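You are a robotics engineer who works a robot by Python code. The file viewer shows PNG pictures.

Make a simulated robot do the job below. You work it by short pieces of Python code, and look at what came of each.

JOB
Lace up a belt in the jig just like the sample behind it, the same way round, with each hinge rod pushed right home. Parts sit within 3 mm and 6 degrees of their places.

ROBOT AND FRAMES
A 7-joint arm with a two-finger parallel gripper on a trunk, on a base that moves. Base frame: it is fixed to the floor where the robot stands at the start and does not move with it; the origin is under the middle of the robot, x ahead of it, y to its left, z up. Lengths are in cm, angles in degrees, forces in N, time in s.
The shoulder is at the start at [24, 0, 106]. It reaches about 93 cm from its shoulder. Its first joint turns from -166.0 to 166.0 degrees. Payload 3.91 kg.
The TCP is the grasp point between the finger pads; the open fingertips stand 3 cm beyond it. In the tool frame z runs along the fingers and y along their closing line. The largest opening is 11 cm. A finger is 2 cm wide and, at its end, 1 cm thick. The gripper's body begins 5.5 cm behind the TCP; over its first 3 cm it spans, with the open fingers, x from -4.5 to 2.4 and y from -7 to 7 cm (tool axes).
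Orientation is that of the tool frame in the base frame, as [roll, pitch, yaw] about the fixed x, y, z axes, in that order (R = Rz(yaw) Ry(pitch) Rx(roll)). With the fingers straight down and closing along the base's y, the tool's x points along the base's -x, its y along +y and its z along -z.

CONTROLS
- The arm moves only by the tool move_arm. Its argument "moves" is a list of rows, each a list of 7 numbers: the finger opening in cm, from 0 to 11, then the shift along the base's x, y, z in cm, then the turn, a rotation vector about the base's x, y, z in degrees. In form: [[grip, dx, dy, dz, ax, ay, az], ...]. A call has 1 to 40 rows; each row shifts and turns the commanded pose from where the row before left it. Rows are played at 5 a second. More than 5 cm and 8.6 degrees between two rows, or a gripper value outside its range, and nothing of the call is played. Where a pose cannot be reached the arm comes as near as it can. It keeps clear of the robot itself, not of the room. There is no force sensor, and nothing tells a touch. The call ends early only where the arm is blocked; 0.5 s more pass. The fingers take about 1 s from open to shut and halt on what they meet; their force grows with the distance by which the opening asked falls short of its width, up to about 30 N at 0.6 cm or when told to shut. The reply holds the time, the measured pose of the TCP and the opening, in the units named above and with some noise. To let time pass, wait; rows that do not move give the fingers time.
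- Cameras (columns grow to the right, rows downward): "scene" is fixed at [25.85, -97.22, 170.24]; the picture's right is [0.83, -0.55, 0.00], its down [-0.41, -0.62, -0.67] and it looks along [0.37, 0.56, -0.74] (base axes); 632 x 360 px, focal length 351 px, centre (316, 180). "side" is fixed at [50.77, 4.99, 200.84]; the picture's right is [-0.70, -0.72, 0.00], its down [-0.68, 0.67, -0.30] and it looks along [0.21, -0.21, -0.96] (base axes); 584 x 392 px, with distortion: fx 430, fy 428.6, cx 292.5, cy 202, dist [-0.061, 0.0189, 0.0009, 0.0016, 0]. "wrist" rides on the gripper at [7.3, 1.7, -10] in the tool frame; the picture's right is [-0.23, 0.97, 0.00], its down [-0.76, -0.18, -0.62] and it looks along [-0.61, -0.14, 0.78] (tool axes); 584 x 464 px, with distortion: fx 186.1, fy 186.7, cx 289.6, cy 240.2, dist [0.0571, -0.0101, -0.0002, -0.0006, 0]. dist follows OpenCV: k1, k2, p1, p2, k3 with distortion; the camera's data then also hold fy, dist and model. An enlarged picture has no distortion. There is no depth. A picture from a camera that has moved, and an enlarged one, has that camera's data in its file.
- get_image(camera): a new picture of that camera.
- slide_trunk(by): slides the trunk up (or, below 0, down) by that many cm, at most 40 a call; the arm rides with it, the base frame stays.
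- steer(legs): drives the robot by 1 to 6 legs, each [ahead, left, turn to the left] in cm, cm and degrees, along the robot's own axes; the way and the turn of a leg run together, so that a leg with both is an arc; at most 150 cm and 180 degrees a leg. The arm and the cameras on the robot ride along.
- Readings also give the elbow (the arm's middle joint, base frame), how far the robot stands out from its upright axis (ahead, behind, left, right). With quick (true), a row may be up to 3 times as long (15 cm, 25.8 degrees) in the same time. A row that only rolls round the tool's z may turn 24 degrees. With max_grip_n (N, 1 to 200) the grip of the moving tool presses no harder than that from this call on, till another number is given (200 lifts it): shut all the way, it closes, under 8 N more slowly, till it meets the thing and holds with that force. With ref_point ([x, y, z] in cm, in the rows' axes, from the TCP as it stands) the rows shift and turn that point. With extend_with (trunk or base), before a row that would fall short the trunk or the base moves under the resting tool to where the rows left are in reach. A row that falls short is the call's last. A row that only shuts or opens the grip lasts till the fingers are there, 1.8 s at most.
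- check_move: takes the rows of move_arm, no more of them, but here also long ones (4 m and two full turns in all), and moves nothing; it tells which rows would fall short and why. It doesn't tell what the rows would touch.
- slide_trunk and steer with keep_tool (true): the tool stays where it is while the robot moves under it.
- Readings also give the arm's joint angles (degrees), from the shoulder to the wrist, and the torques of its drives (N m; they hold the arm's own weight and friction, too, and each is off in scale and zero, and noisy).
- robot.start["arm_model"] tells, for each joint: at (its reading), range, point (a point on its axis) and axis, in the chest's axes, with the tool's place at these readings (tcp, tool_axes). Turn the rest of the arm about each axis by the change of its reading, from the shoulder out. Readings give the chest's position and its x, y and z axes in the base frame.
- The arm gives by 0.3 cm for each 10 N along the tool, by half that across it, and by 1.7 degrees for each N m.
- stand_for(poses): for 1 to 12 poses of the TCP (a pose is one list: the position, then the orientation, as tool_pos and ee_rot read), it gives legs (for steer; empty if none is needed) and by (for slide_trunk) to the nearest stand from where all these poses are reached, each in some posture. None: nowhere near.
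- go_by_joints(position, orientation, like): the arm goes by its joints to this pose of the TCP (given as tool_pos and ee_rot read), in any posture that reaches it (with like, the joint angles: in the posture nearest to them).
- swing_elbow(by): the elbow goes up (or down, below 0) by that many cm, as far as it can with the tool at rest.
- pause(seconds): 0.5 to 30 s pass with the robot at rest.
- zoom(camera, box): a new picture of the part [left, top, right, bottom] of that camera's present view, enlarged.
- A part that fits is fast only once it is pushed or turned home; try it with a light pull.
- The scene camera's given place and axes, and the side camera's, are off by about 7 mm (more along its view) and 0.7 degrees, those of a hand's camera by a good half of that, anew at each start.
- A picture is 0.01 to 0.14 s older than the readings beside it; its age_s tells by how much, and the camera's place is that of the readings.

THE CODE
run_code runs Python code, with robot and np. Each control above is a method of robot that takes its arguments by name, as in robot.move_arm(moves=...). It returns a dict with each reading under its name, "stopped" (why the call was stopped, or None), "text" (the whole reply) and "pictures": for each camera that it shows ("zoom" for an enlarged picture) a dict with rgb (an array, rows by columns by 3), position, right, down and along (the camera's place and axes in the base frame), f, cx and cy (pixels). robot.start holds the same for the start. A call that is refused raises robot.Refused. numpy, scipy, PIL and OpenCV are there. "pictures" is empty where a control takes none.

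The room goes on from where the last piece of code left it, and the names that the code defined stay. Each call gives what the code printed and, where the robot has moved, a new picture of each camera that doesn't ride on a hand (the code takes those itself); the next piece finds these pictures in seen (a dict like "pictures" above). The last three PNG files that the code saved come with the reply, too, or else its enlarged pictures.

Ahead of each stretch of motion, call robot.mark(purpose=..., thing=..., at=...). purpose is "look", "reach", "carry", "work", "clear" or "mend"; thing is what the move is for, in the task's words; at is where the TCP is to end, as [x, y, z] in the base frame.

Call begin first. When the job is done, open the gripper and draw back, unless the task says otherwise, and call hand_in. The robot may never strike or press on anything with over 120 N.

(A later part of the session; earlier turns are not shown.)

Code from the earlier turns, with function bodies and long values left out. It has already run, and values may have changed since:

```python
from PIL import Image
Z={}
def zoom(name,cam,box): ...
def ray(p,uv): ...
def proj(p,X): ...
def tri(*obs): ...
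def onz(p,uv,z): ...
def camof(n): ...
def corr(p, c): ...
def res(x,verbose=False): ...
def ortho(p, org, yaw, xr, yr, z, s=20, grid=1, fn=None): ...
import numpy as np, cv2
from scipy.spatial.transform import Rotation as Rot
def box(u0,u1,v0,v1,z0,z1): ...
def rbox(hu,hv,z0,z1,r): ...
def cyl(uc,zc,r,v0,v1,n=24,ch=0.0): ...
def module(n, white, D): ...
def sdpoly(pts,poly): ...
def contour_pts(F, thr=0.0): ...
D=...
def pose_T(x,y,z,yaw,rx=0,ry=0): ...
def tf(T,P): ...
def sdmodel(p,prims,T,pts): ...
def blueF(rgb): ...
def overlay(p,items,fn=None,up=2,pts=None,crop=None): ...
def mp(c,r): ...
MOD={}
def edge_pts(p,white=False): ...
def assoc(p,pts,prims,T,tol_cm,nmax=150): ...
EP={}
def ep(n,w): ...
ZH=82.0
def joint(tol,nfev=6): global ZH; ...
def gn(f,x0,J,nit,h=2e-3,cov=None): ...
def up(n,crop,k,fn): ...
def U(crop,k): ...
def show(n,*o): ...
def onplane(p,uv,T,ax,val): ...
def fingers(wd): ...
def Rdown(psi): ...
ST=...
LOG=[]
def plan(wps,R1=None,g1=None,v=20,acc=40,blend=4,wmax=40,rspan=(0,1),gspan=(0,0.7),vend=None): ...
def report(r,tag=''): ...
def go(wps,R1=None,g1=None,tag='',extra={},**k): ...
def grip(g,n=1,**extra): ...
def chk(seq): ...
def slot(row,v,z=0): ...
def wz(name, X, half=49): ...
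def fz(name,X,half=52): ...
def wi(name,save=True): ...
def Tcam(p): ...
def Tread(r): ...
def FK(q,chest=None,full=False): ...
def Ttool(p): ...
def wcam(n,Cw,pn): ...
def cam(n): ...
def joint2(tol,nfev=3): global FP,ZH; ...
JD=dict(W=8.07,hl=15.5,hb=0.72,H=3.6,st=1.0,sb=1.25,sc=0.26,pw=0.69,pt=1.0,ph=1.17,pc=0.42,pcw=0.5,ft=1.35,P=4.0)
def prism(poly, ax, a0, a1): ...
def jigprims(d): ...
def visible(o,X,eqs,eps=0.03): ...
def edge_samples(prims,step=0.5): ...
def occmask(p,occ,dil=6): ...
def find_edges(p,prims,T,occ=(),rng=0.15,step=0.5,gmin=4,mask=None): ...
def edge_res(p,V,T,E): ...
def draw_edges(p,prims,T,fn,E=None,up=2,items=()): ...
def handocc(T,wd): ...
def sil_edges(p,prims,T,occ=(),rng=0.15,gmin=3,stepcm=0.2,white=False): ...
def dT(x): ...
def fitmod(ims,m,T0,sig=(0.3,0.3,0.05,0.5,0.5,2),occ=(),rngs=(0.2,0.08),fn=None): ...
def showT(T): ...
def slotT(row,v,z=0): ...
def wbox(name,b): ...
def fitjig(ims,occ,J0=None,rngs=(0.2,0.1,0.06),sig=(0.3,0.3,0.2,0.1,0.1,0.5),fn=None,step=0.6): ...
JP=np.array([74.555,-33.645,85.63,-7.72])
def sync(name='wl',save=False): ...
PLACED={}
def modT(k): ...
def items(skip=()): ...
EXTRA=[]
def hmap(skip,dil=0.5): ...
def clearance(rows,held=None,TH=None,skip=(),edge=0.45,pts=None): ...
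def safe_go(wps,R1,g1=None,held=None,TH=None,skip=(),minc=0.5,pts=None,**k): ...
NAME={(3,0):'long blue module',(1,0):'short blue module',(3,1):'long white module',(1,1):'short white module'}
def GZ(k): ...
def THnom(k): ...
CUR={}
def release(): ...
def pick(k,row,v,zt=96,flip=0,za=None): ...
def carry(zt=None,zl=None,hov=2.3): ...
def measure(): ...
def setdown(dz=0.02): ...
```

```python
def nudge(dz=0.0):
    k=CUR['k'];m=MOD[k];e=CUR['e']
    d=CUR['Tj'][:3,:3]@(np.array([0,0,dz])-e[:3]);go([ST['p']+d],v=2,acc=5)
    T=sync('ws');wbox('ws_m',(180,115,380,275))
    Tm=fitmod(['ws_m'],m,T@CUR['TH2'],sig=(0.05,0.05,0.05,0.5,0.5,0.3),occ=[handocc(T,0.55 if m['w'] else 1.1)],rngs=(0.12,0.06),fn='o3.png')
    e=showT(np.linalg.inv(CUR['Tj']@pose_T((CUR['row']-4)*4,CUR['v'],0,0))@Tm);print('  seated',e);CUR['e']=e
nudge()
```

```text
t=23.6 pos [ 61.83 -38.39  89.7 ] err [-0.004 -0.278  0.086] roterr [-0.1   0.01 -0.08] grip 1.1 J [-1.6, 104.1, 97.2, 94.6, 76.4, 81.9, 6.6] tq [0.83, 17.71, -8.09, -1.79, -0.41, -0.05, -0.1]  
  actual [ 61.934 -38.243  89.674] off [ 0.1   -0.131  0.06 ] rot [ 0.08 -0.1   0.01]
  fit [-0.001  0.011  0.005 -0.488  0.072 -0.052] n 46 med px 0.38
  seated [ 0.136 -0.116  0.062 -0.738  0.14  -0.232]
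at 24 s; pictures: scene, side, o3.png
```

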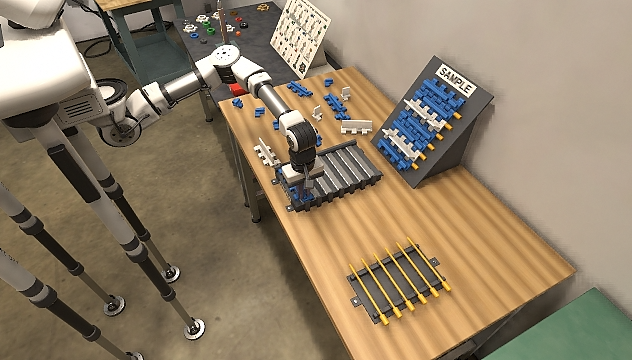

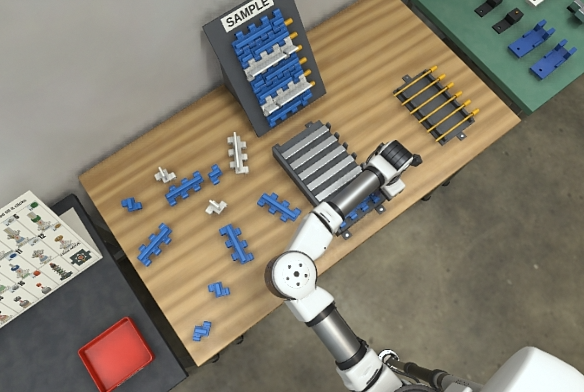

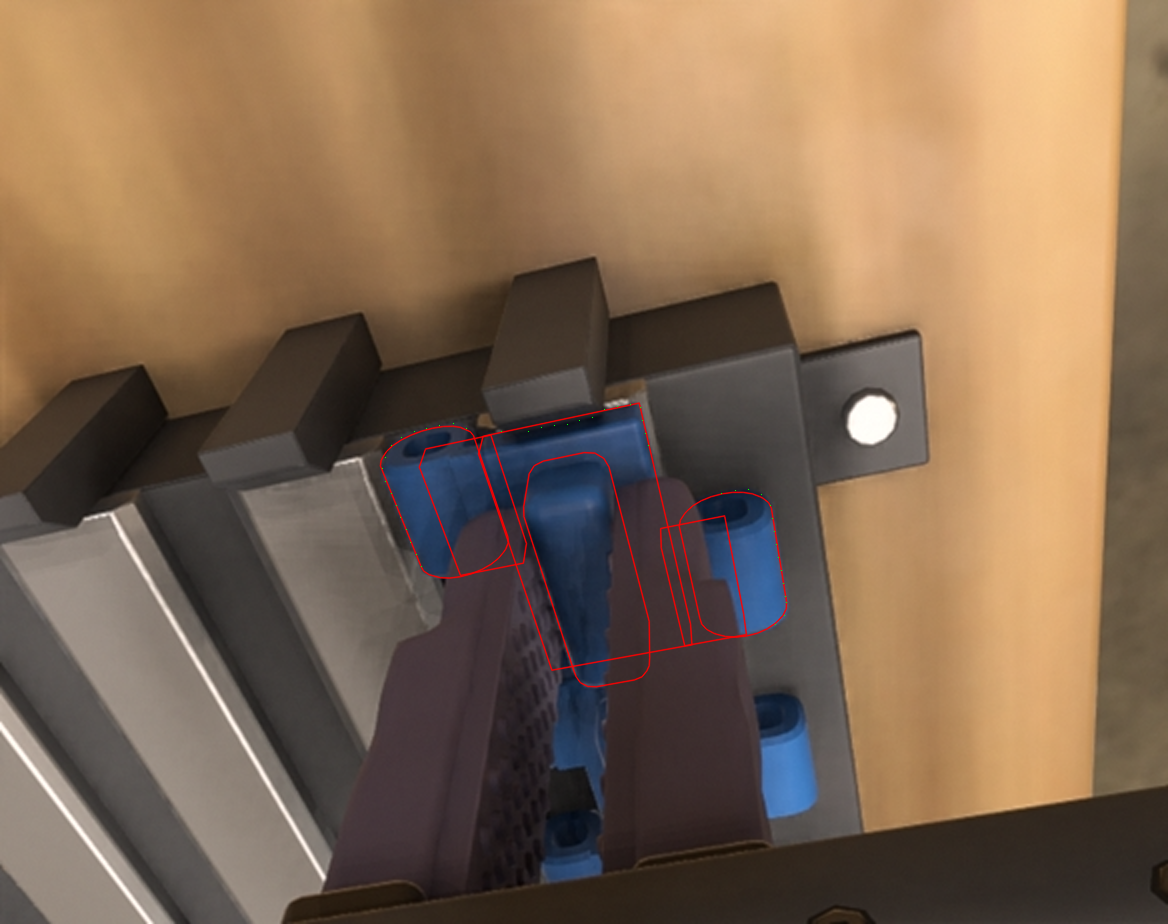

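```python
measure()
wbox('wz1',(215,140,335,235));Image.fromarray(Z['wz1']['rgb']).resize((1168,924),Image.BICUBIC).save('o3.png')
draw_edges(cam('wh_m'),jigprims(JD),CUR['Tj'],'o2.png')
for p,R,r in LOG: print(np.array(r['tool_pos'])-FK(r['joint angles'],np.array(r['chest position']))[:3,3],r['chest position'],r['robot x, y, heading'])
```

```text
actual [ 61.934 -38.243  89.674] off [0. 0. 0.] rot [ 0.08 -0.1   0.01]
  fit [-0.     0.013  0.001 -0.049  0.015 -0.061] n 44 med px 0.33
  jig [ 0.136 -0.026  0.032  0.161 -0.134 -0.045] n 701 med px 0.39
  rel to slot [-0.001 -0.057  0.107 -0.194  0.087 -0.136]
[ 0.06  -0.052  0.006] [14.02, -0.04, 106.06] [0.34, 0.18, 0.1]
[-0.076  0.056  0.075] [14.02, -0.04, 106.06] [0.34, 0.18, 0.1]
[0.021 0.081 0.093] [14.02, -0.04, 106.06] [0.34, 0.18, 0.1]
[ 0.029 -0.019  0.029] [14.02, -0.04, 106.06] [0.34, 0.18, 0.1]
[ 0.002 -0.108  0.111] [14.03, -0.04, 106.06] [0.34, 0.18, 0.1]
[-0.097  0.151  0.019] [14.02, -0.04, 106.06] [0.34, 0.18, 0.1]
[0.049 0.022 0.039] [14.02, -0.04, 106.06] [0.34, 0.18, 0.1]
[ 0.11  -0.018  0.132] [14.01, -0.04, 106.06] [0.34, 0.18, 0.1]
[-0.001 -0.023  0.044] [14.01, -0.02, 106.06] [0.34, 0.18, 0.1]
at 24 s; pictures: o1.png, o3.png, o2.png
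```

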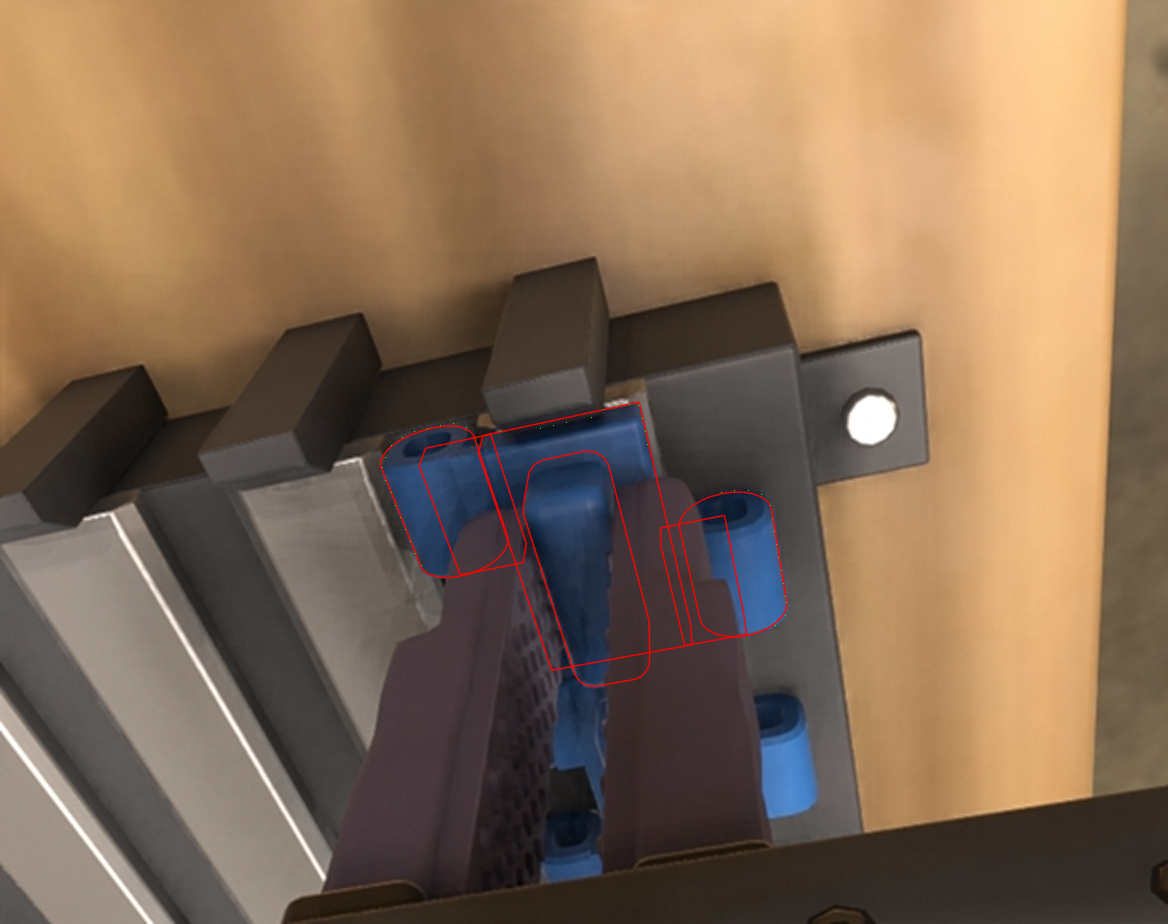

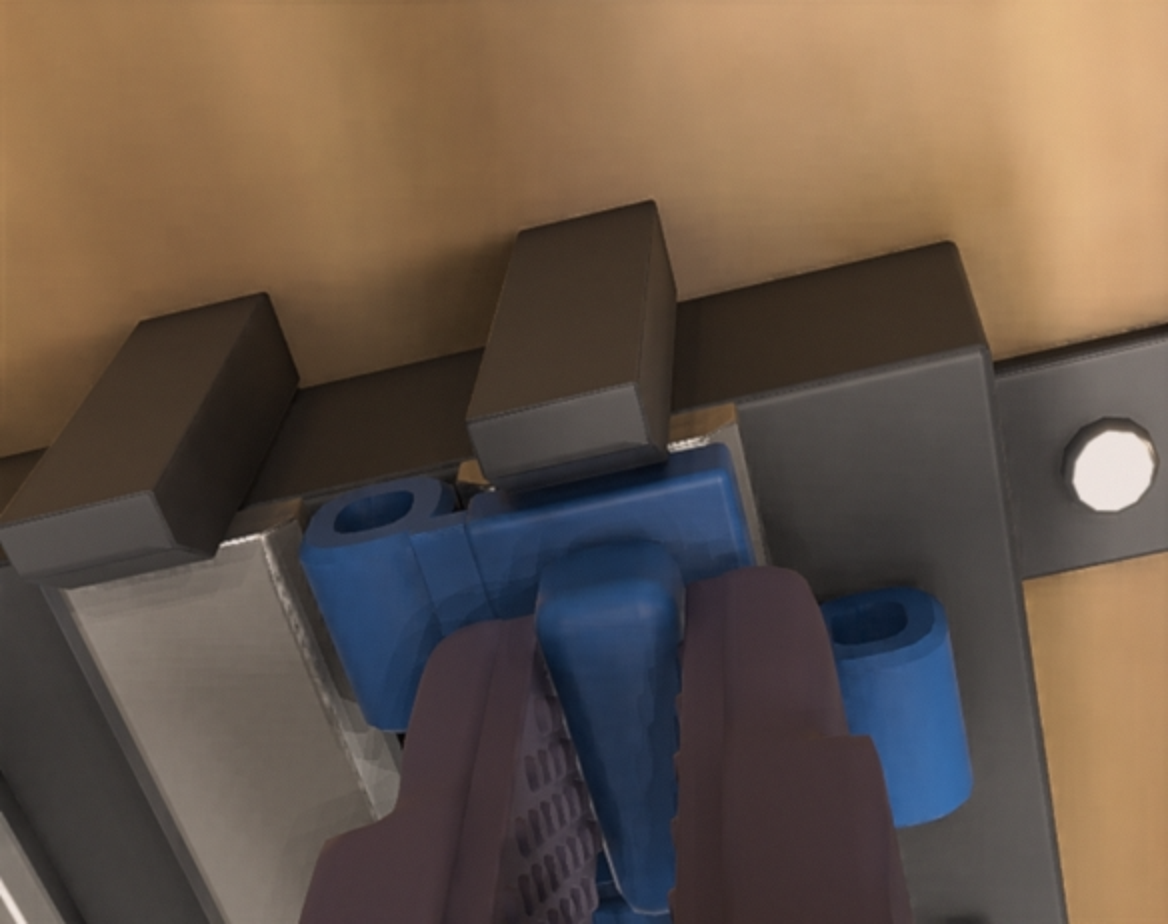

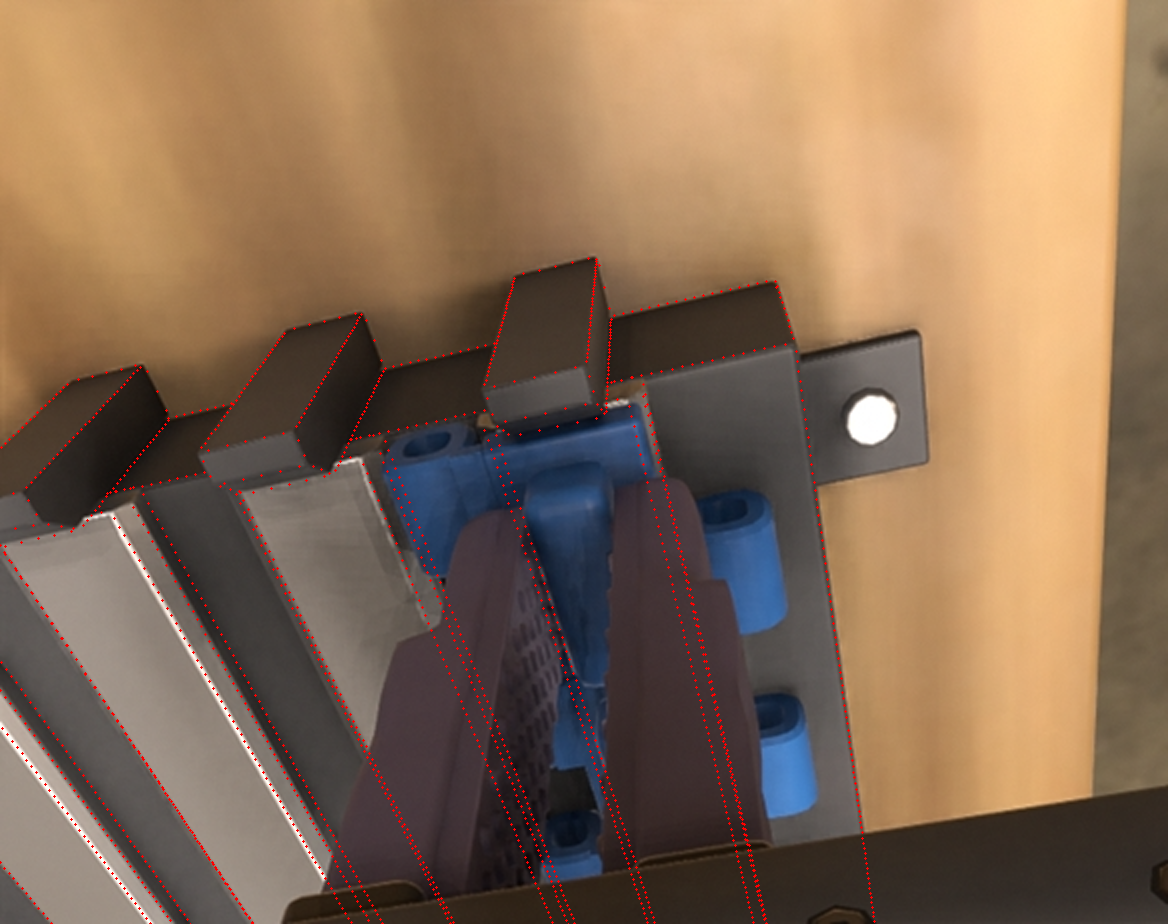

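```python
def sync(name='wl',save=False):
    wi(name,save);T=Ttool(Z[name])
    print('  camera says off',T[:3,3]-ST['p'],'rot',np.degrees((Rot.from_matrix(T[:3,:3])*ST['R'].inv()).as_rotvec()).round(2))
    return T
def Tcmd():
    T=np.eye(4);T[:3,:3]=ST['R'].as_matrix();T[:3,3]=ST['p'];return T
def views():
    return [wbox('wh_a',(60,50,300,240)),wbox('wh_b',(260,50,500,240)),wbox('wh_c',(40,130,260,305)),wbox('wh_d',(300,110,520,285))]
def placed_occ(): return [(module(MOD[q]['n'],MOD[q]['w'],D),PLACED[q]) for q in PLACED]
JSIG=(0.15,0.15,0.1,0.15,0.15,0.15)
def measure(TH=None,resync=True,fn='o1.png',sig=(0.05,0.05,0.02,0.2,0.2,0.3),g=None):
    k=CUR['k'];m=MOD[k]
    T=sync('wh');wbox('wh_m',(180,115,380,275));vs=views()
    ho=handocc(T,g or (0.55 if m['w'] else 1.1))
    Tm0=T@(CUR['TH'] if TH is None else TH)
    occ=[ho,(module(m['n'],m['w'],D),Tm0)]+placed_occ()
    Tj=fitjig(vs,occ,rngs=(0.25,0.12,0.06),sig=JSIG,step=0.8)
    tall=[([v for v,e in jigprims(JD)[3::2]],Tj)] if showT(np.linalg.inv(Tj)@Tm0)[2]<1 else []
    Tm=fitmod(['wh_m'],m,Tm0,sig=sig,occ=[ho]+tall,rngs=(0.12,0.06))
    if fn:draw_edges(cam('wh_m'),jigprims(JD),Tj,fn,items=[(module(m['n'],m['w'],D),Tm)])
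    rel=np.linalg.inv(Tj@pose_T((CUR['row']-4)*4,CUR['v'],0,0))@Tm
    pv=(pose_T(*JP)@np.linalg.inv(Tj)@T)[:3,3]
    print('  rel to slot',showT(rel),'| seen tool - cmd',pv-ST['p']);CUR.update(rel=rel,Tj=Tj,TH2=np.linalg.inv(T)@Tm,e=showT(rel))
    if resync:ST['p']=pv
def setdown(dz=0.05):
    rel=CUR['rel'];e=showT(rel)
    assert abs(e[0])<0.5 and abs(e[1])<0.5 and abs(e[5])<2
    d=pose_T(*JP)[:3,:3]@(np.array([0,0,dz])-rel[:3,3]);p0=ST['p']
    R1=Rot.from_rotvec([0,0,-np.radians(e[5])])*ST['R'] if abs(e[5])>0.4 else ST['R']
    go([p0+[d[0],d[1],-0.6],p0+d],R1,v=4,acc=10,blend=0.3,rspan=(0,0.4))
    measure(CUR['TH2'],False,'o2.png',sig=(0.05,0.05,0.03,0.4,0.4,0.3));e=CUR['e']
    return abs(e[2])<0.17 and abs(e[0])<0.15 and abs(e[1])<0.15
def release(fn='o3.png'):
    k=CUR['k'];m=MOD[k]
    robot.mark(purpose='clear',thing=NAME[m['n'],m['w']]+' in row %d'%CUR['row'],at=list(map(float,ST['p'])))
    g=2.0 if m['w'] else 2.4
    grip(g);measure(CUR['TH2'],False,fn,sig=(0.1,0.1,0.05,0.5,0.5,0.5),g=g)
    PLACED[k]=slotT(CUR['row'],CUR['v']);FINAL[k]=CUR['e']
FINAL={}
def pick(k,row,v,zt=96,flip=0,za=None,fn='o4.png'):
    m=MOD[k];p=m['p'];th=p[3]+flip;tg=np.array([p[0],p[1],ZH+GZ(k)]);p0=ST['p']
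    robot.mark(purpose='reach',thing=NAME[m['n'],m['w']]+' for row %d'%row,at=list(map(float,tg)))
    za=za or (tg[2]+(8 if m['w'] else 6.5))
    safe_go([[p0[0],p0[1],zt],[tg[0],tg[1],za],tg],Rdown(th+270),ST['g'],blend=[3.5,3.5],rspan=(0.08,0.88))
    grip(0);inhand(k,row,v,th,fn)
def inhand(k,row,v,th,fn):
    m=MOD[k];p=m['p'];T=sync('wg');wbox('wg_m',(180,115,380,275))
    Tm=fitmod(['wg_m'],m,T@THnom(k),sig=(0.1,0.3,0.04,0.3,0.3,0.5),occ=[handocc(T,0.55 if m['w'] else 1.1)],rngs=(0.3,0.1),fn=fn)
    CUR.update(k=k,row=row,v=v,TH=np.linalg.inv(T)@Tm)
    print('  in hand',showT(np.linalg.inv(THnom(k))@CUR['TH']))
ST['p']=(pose_T(*JP)@np.linalg.inv(CUR['Tj'])@Ttool(Z['wh']))[:3,3]
release()
```

```text
grip t=24.4 pos [ 61.68 -38.26  89.61] err [-0.138 -0.06  -0.078] roterr [-0.   -0.   -0.08] grip 2.4 J [-1.6, 104.1, 97.3, 94.7, 76.5, 81.8, 6.5] tq [-0.16, 18.05, -9.26, -2.44, -0.05, -0.05, -0.04]  
  camera says off [-0.117 -0.117 -0.159] rot [ 0.06 -0.02  0.01]
  jig [-0.075 -0.127 -0.015  0.175 -0.013 -0.036] n 819 med px 0.39
  fit [ 0.015  0.015  0.039 -0.154 -0.113  0.189] n 29 med px 0.68
  rel to slot [-0.003 -0.046  0.023 -0.39  -0.068  0.039] | seen tool - cmd [-0.02   0.002 -0.122]
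at 24 s; pictures: scene, side, o3.png
```

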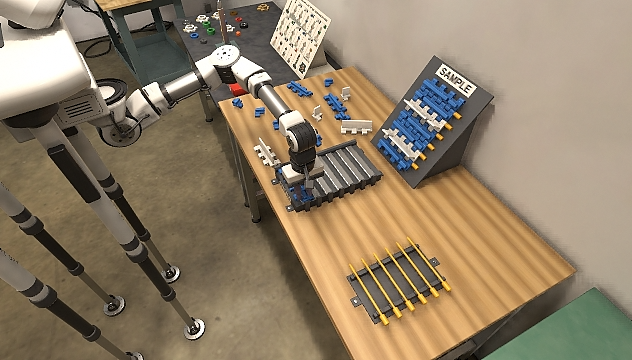

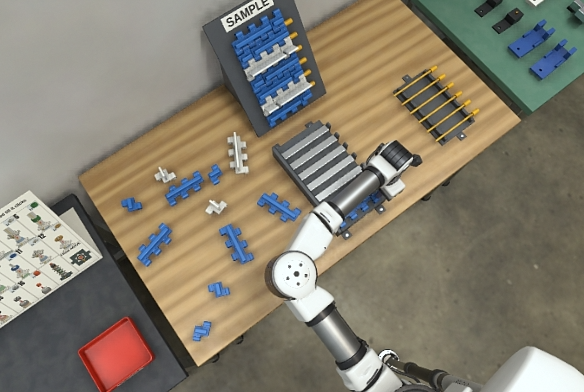

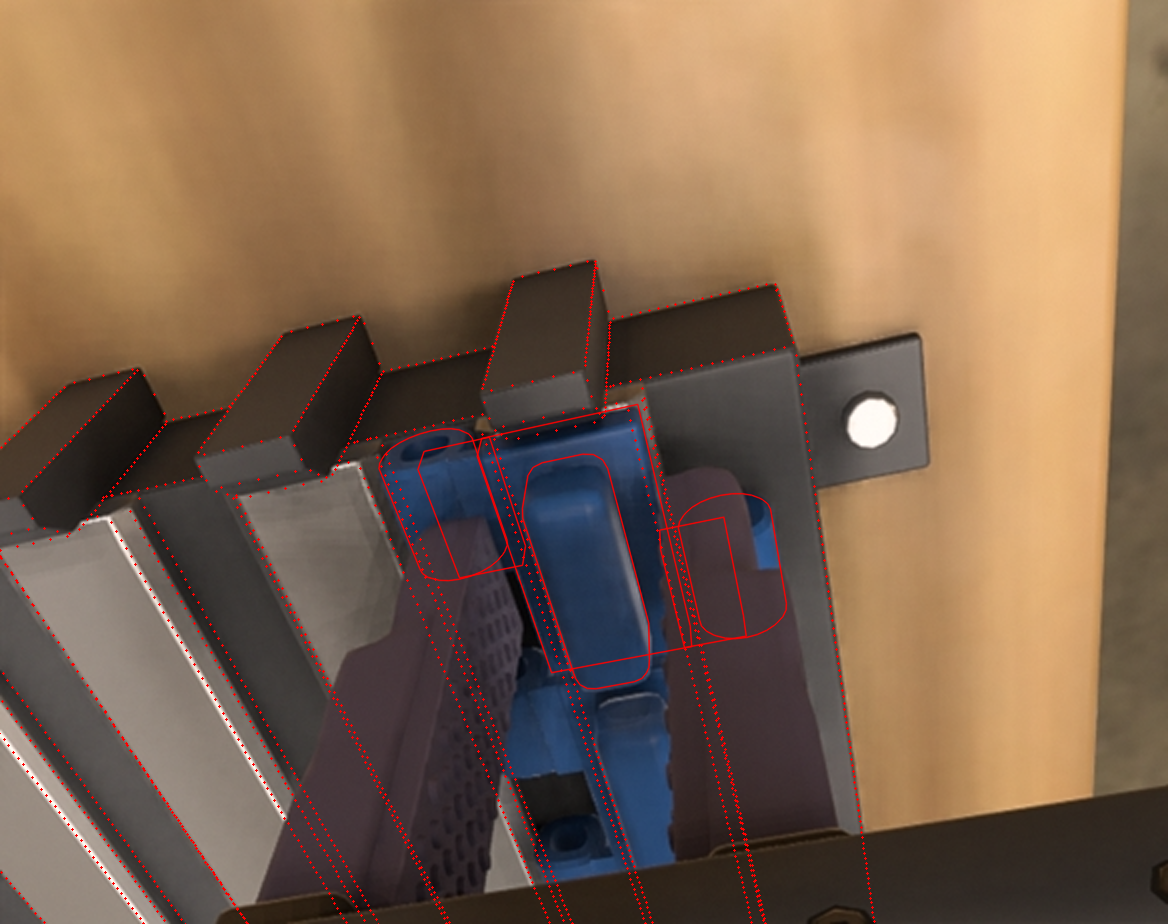

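```python
ST['p']=ST['p']+[-0.02,0,-0.12]
pick('WL1',2,-2,zt=95.5,fn='o2.png')
carry(zt=96.5,zl=95.5)
```

```text
clearance (2.85, array([ 61.8, -37.6,  93.3])) rows 12
 t=27.3 pos [ 62.62 -12.78  87.07] err [-0.116 -0.202 -0.237] roterr [ 0.19 -0.11 -0.01] grip 2.4 J [-42.5, 103.4, 94.9, 122.6, 81.3, 78.9, 15.6] tq [0.16, 14.28, -8.27, -1.85, 0.07, -0.12, -0.11]  
grip t=28.0 pos [ 62.62 -12.79  87.06] err [-0.116 -0.212 -0.247] roterr [ 0.19 -0.11 -0.01] grip 0.54 J [-42.5, 103.4, 94.9, 122.6, 81.3, 78.9, 15.6] tq [-0.22, 14.51, -8.68, -1.79, -0.01, -0.06, -0.04]  
  camera says off [-0.071 -0.25  -0.18 ] rot [ 0.11 -0.09  0.04]
  fit [ 0.018  0.248  0.14  -0.033 -0.076  0.199] n 140 med px 0.40
  in hand [ 0.018  0.248  0.14  -0.033 -0.076  0.199]
  clearance (2.94, array([ 66.1, -33.5,  95.6])) rows 11
 t=30.7 pos [ 66.33 -35.14  92.38] err [ 0.023 -0.344 -0.01 ] roterr [-0.1   0.01 -0.18] grip 0.53 J [-6.1, 105.4, 95.2, 91.2, 74.6, 84.7, 14.2] tq [-0.19, 18.4, -8.63, -2.13, 0.06, -0.17, -0.1]  
  camera says off [-0.126 -0.218 -0.072] rot [ 0.08  0.03 -0.22]
  jig [-0.085 -0.014 -0.067  0.124 -0.173 -0.066] n 1069 med px 0.39
  fit [-0.018 -0.022 -0.004  0.018  0.063 -0.34 ] n 123 med px 0.39
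  rel to slot [-0.021 -0.241  2.32  -0.066  0.196 -0.294] | seen tool - cmd [-0.016 -0.214  0.024]
at 31 s; pictures: scene, side, o2.png, o1.png
```

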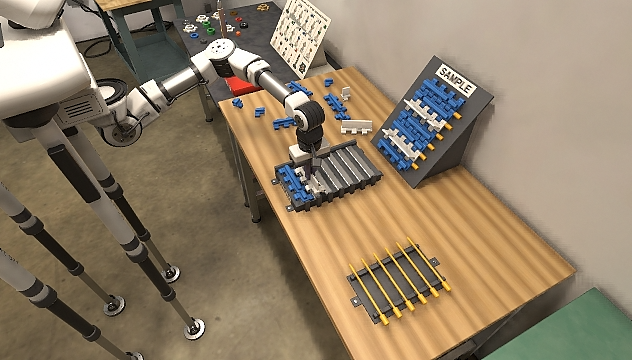

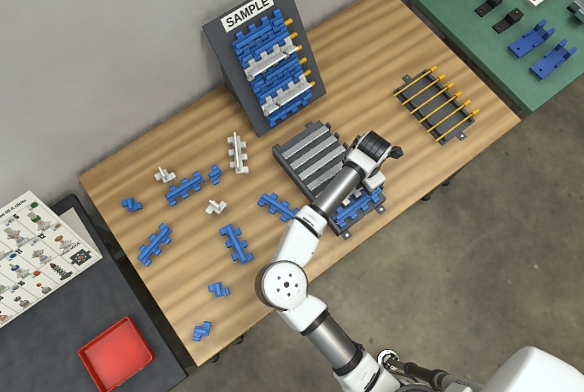

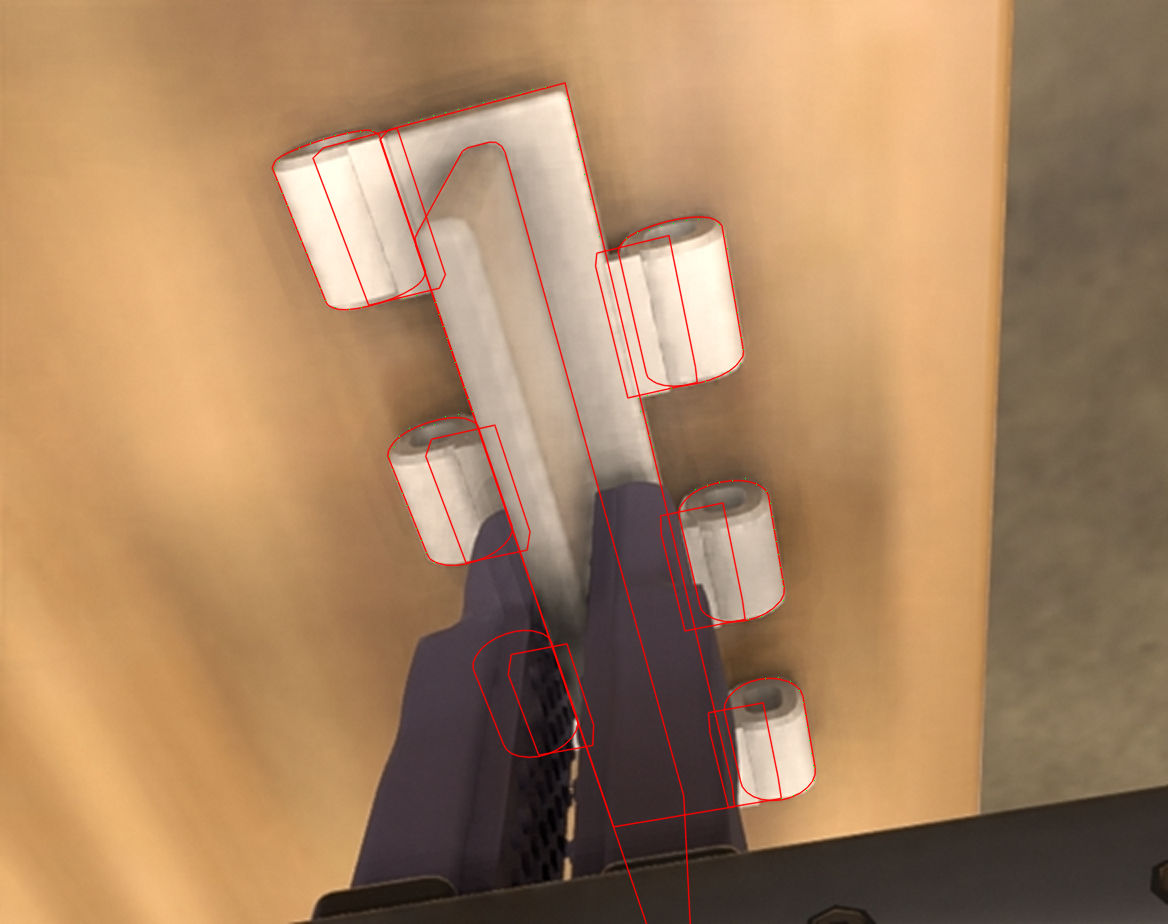

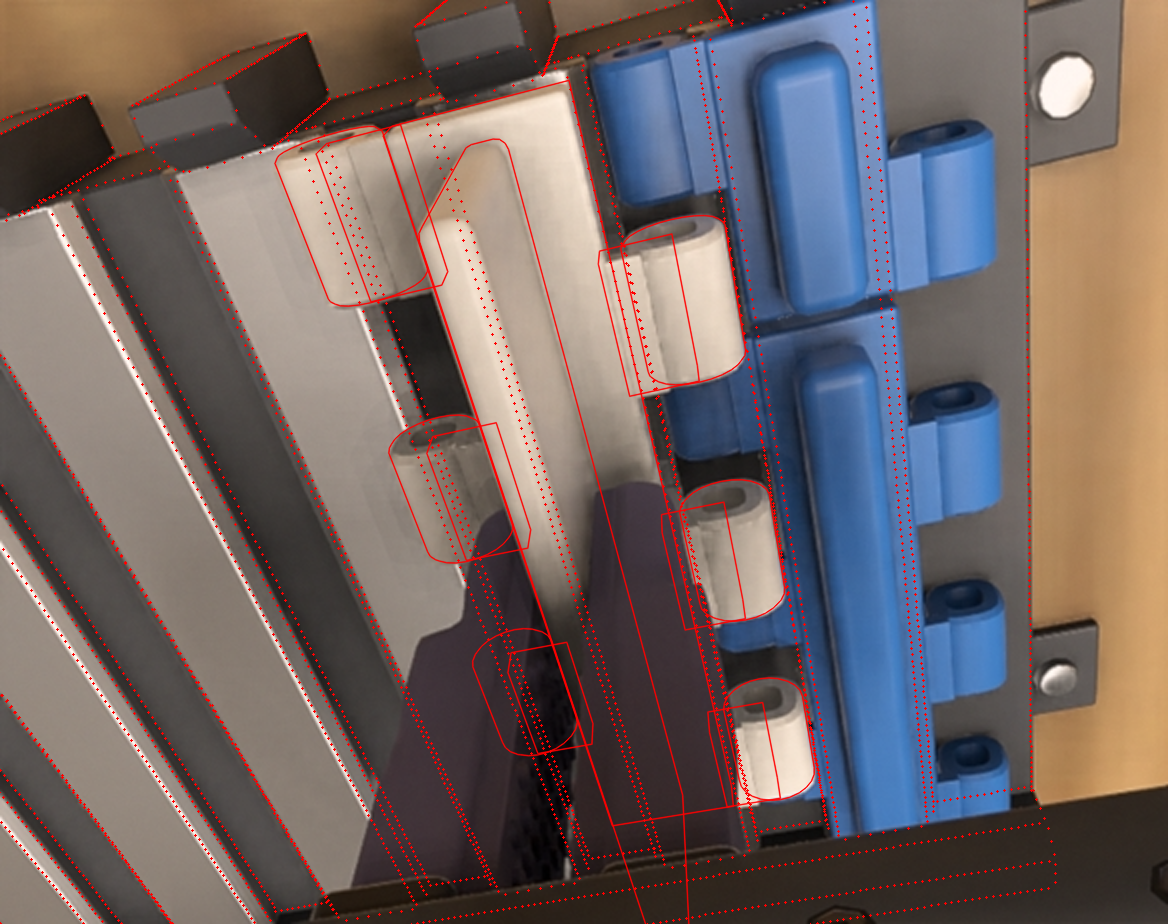

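```python
ok=setdown(0.08);print(ok)
if ok: release()
```

```text
t=32.1 pos [ 66.27 -34.81  90.17] err [-0.074 -0.036 -0.004] roterr [ 0.09 -0.11 -0.08] grip 0.53 J [-6.5, 103.9, 96.8, 92.2, 76.3, 82.9, 13.7] tq [0.52, 18.02, -8.88, -1.89, -0.29, -0.16, 0.01]  
  camera says off [0.071 0.045 0.002] rot [ 0.03 -0.05 -0.14]
  jig [ 0.1   -0.066  0.026  0.004 -0.129 -0.118] n 922 med px 0.43
  fit [ 0.021  0.006  0.024 -0.211  0.043  0.232] n 114 med px 0.56
  rel to slot [ 0.01   0.117  0.099 -0.193  0.11   0.07 ] | seen tool - cmd [-0.006  0.106 -0.006]
True
grip t=32.9 pos [ 66.3  -34.71  90.11] err [-0.044  0.064 -0.064] roterr [ 0.09 -0.11 -0.08] grip 2.02 J [-6.5, 103.9, 96.8, 92.4, 76.3, 82.9, 13.6] tq [0.12, 18.43, -9.07, -2.48, -0.11, -0.02, -0.02]  
  camera says off [-0.078  0.123 -0.071] rot [ 0.12  0.04 -0.12]
  jig [ 0.008 -0.014 -0.05   0.103 -0.043 -0.086] n 903 med px 0.42
  fit [ 0.074  0.013 -0.005 -1.033  0.024 -0.493] n 113 med px 0.60
  rel to slot [ 0.008  0.145  0.088 -1.245  0.146 -0.432] | seen tool - cmd [-0.078  0.133 -0.011]
at 33 s; pictures: scene, side, o2.png, o3.png
```

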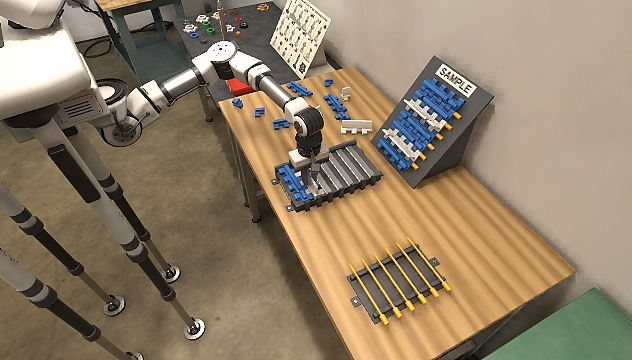

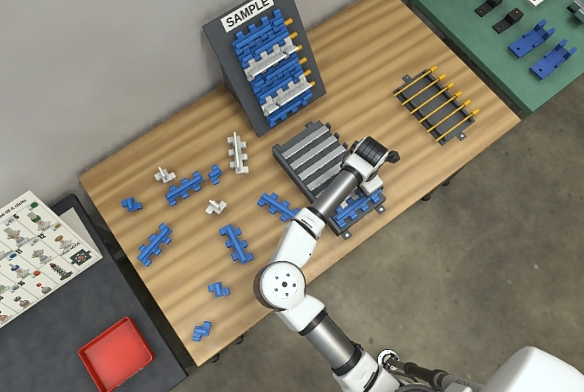

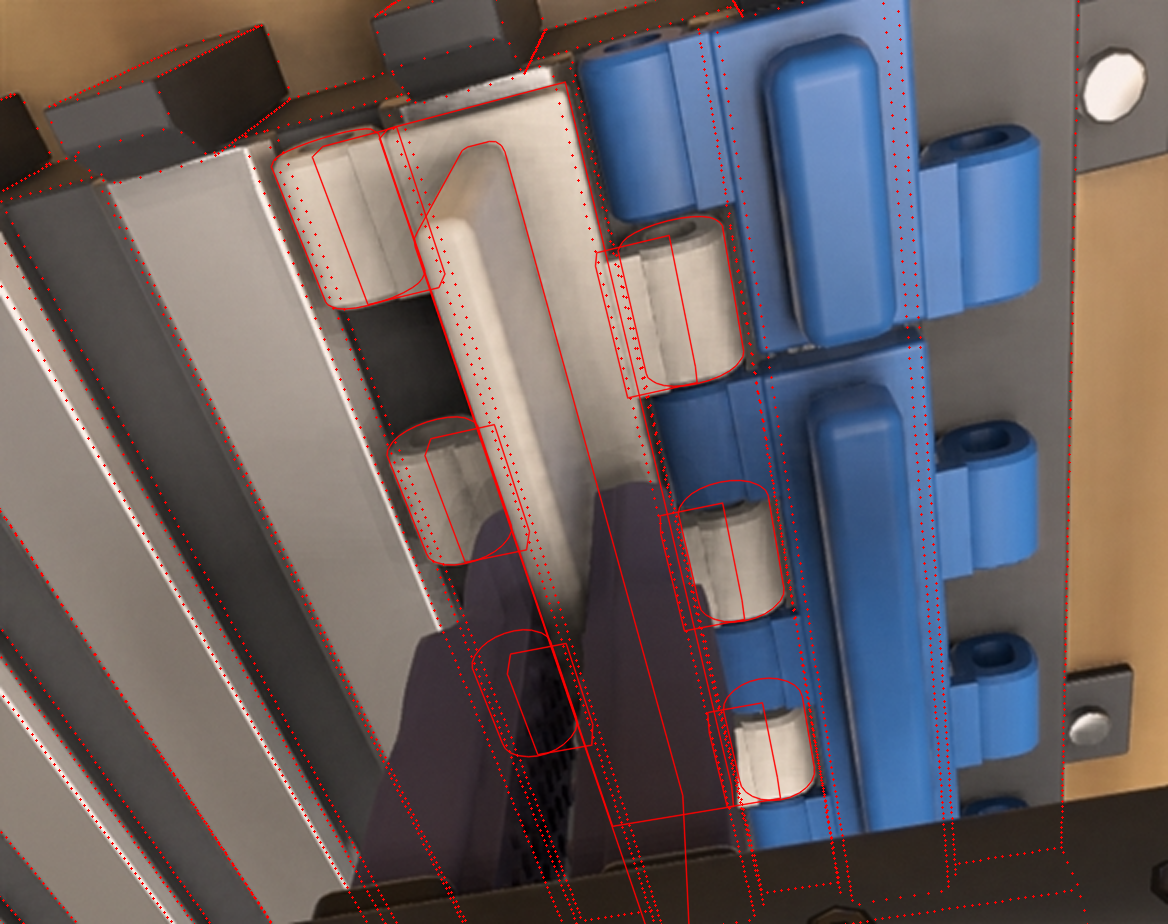

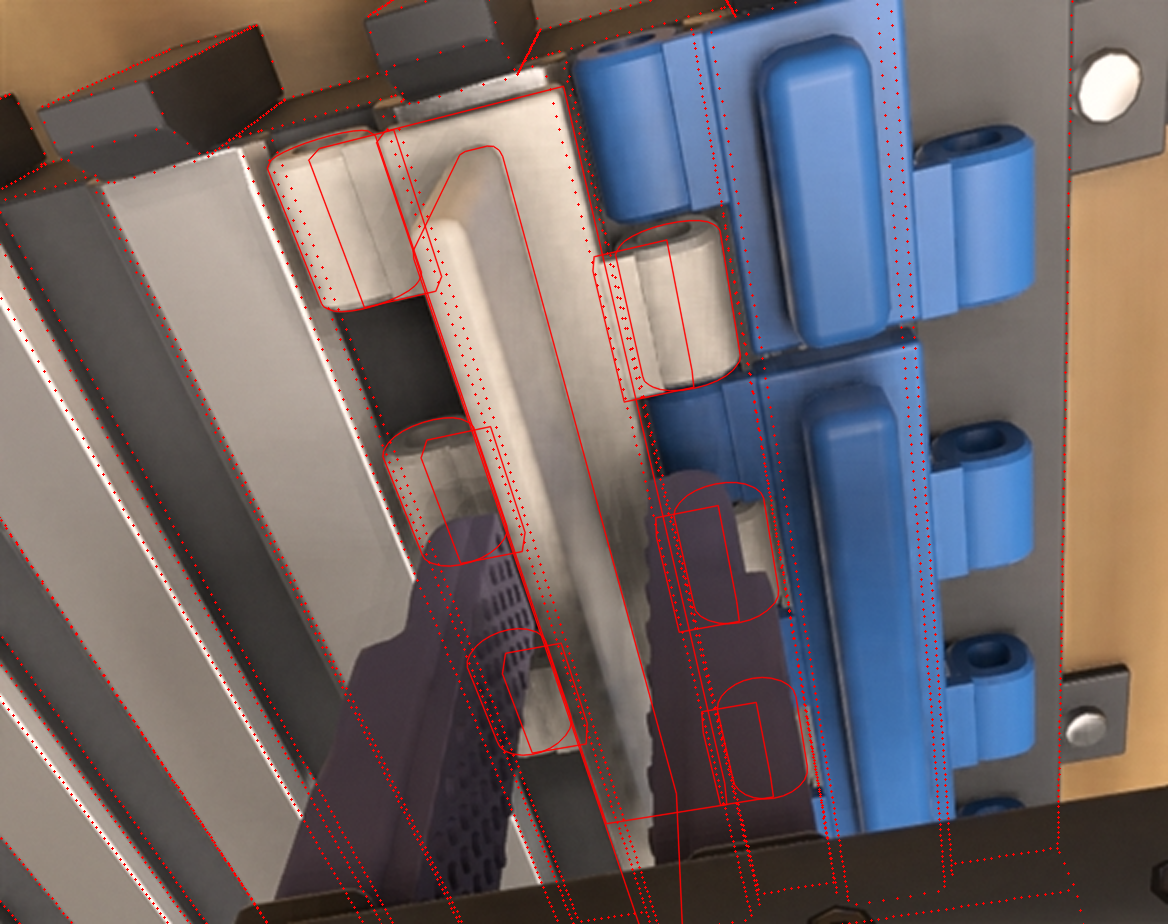

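```python
ST['p']=ST['p']+[-0.04,0.1,0]
pick('WS1',2,6.08,zt=97.5,fn='o2.png')
carry(zt=98,zl=95.5,hov=2.6)
```

```text
clearance (2.65, array([ 66.6, -34.3,  95.5])) rows 17
 t=36.8 pos [90.56 -3.66 87.32] err [0.155 0.013 0.013] roterr [ 0.11 -0.08 -0.07] grip 2.02 J [-25.5, 93.6, 93.7, 57.3, 85.2, 88.8, 139.3] tq [-0.68, 23.79, -7.72, -0.9, -0.03, -0.09, -0.15]  
grip t=37.5 pos [90.53 -3.67 87.32] err [0.125 0.003 0.013] roterr [ 0.11 -0.08 -0.07] grip 0.5 J [-25.5, 93.6, 93.7, 57.4, 85.2, 88.8, 139.2] tq [-0.22, 23.67, -7.46, -1.08, -0.05, -0.04, -0.07]  
  camera says off [ 0.084  0.107 -0.108] rot [ 0.25 -0.17 -0.17]
  fit [ 0.013 -0.069  0.053  0.049 -0.076  0.115] n 56 med px 0.44
  in hand [ 0.013 -0.069  0.053  0.049 -0.076  0.115]
  clearance (4.16, array([ 67.8, -26.1,  96.2])) rows 18
 t=41.6 pos [ 67.49 -26.5   92.72] err [ 0.049 -0.024 -0.057] roterr [0.11 0.09 0.02] grip 0.5 J [-19.4, 106.0, 93.0, 100.5, 74.8, 84.4, 17.8] tq [-0.05, 16.68, -9.02, -2.28, 0.09, -0.18, -0.05]  
  camera says off [ 0.113  0.013 -0.182] rot [0.24 0.08 0.08]
  jig [ 0.025  0.007 -0.024  0.041 -0.103 -0.028] n 766 med px 0.24
  fit [-0.032 -0.017 -0.004 -0.021 -0.033 -0.306] n 48 med px 0.58
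  rel to slot [ 0.045  0.019  2.448  0.209  0.111 -0.081] | seen tool - cmd [ 0.097  0.009 -0.148]
at 42 s; pictures: scene, side, o2.png, o1.png
```

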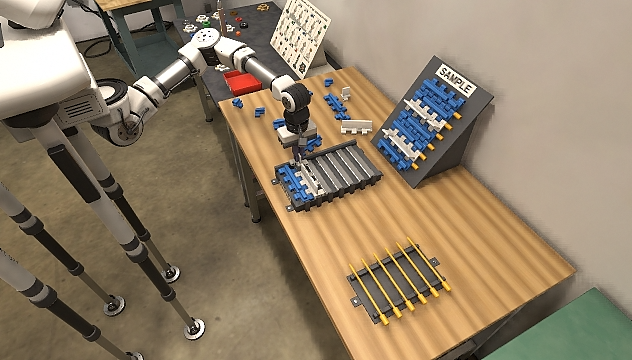

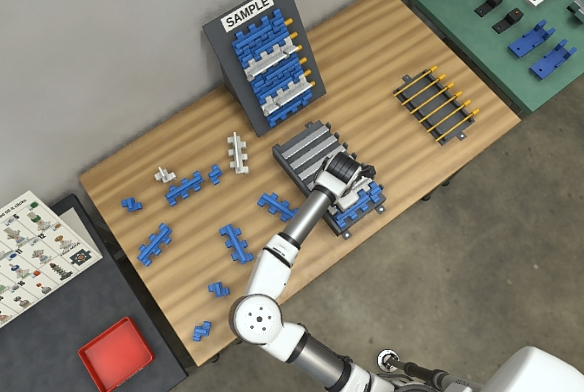

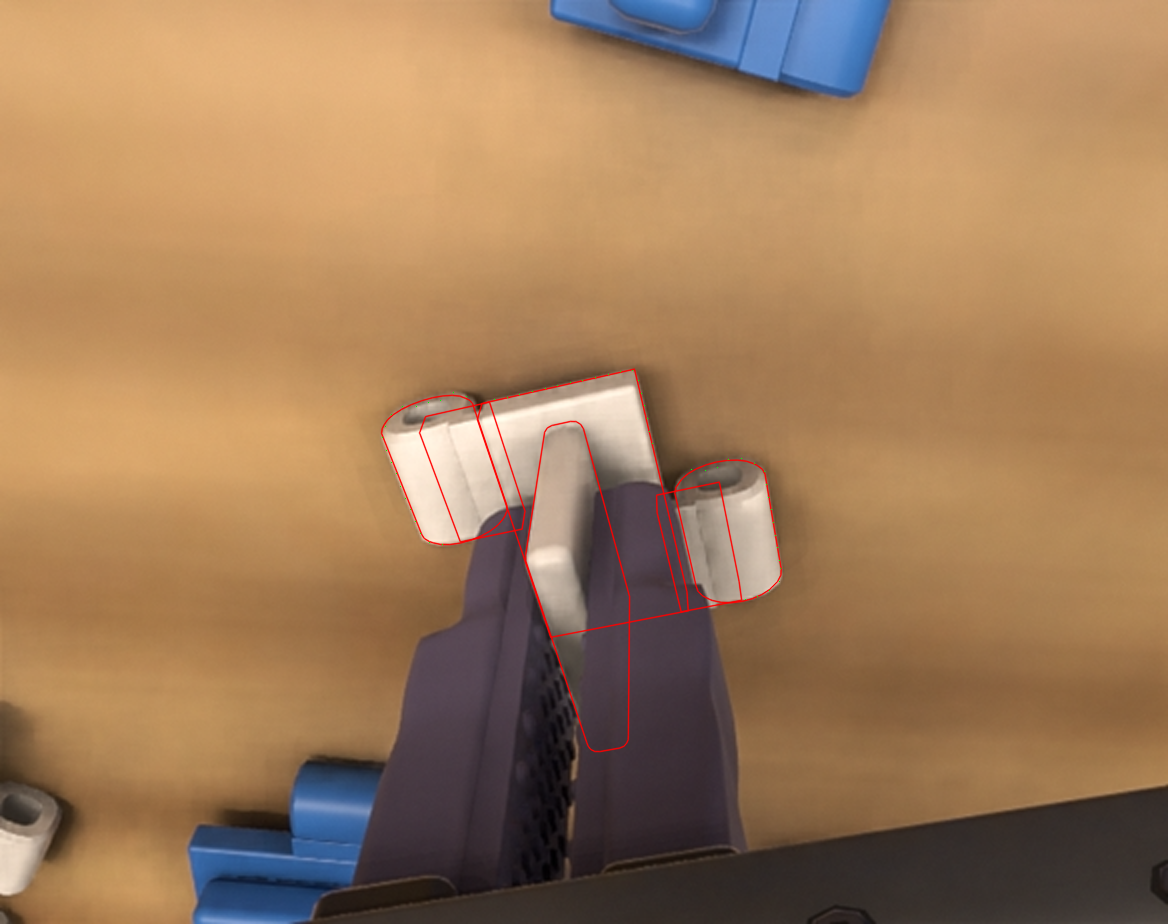

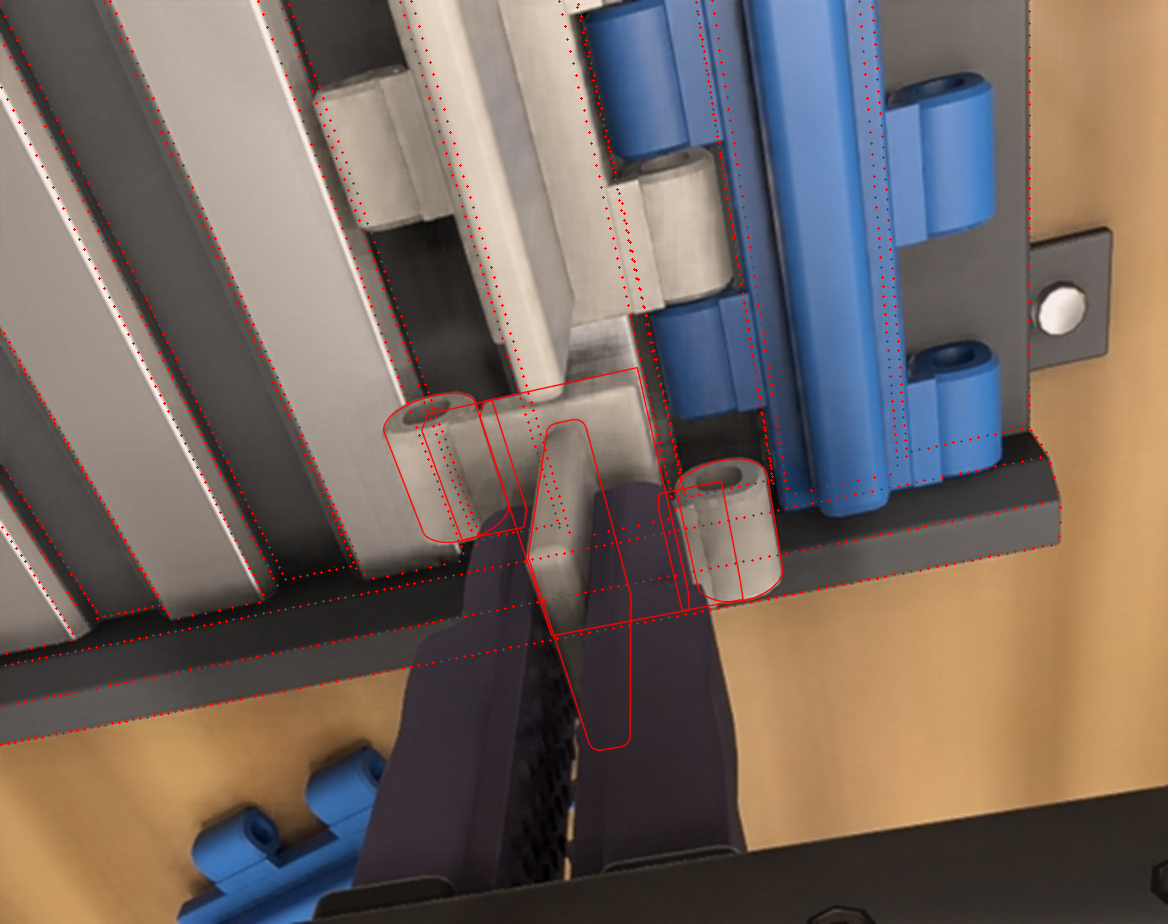

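```python
CUR['rel'][:3,3]+=[0.025,0.01,0];CUR['TH2']=CUR['TH']
ok=setdown(0.08);print(ok)
if ok: release()
```

```text
t=42.8 pos [ 67.44 -26.43  90.4 ] err [-0.024  0.057  0.139] roterr [ 0.1  -0.01  0.02] grip 0.5 J [-19.2, 104.5, 94.9, 101.2, 76.6, 82.7, 17.2] tq [0.2, 15.84, -7.59, -1.77, -0.14, 0.04, -0.1]  
  camera says off [0.016 0.061 0.131] rot [ 0.06 -0.08  0.03]
  jig [ 0.055  0.034 -0.044 -0.093 -0.221 -0.053] n 652 med px 0.24
  fit [ 0.015  0.012  0.007 -0.157  0.186 -0.097] n 43 med px 0.66
  rel to slot [-0.007  0.03   0.306  0.057  0.258  0.098] | seen tool - cmd [-0.032  0.017  0.215]
False
at 43 s; pictures: scene, side, o2.png
```

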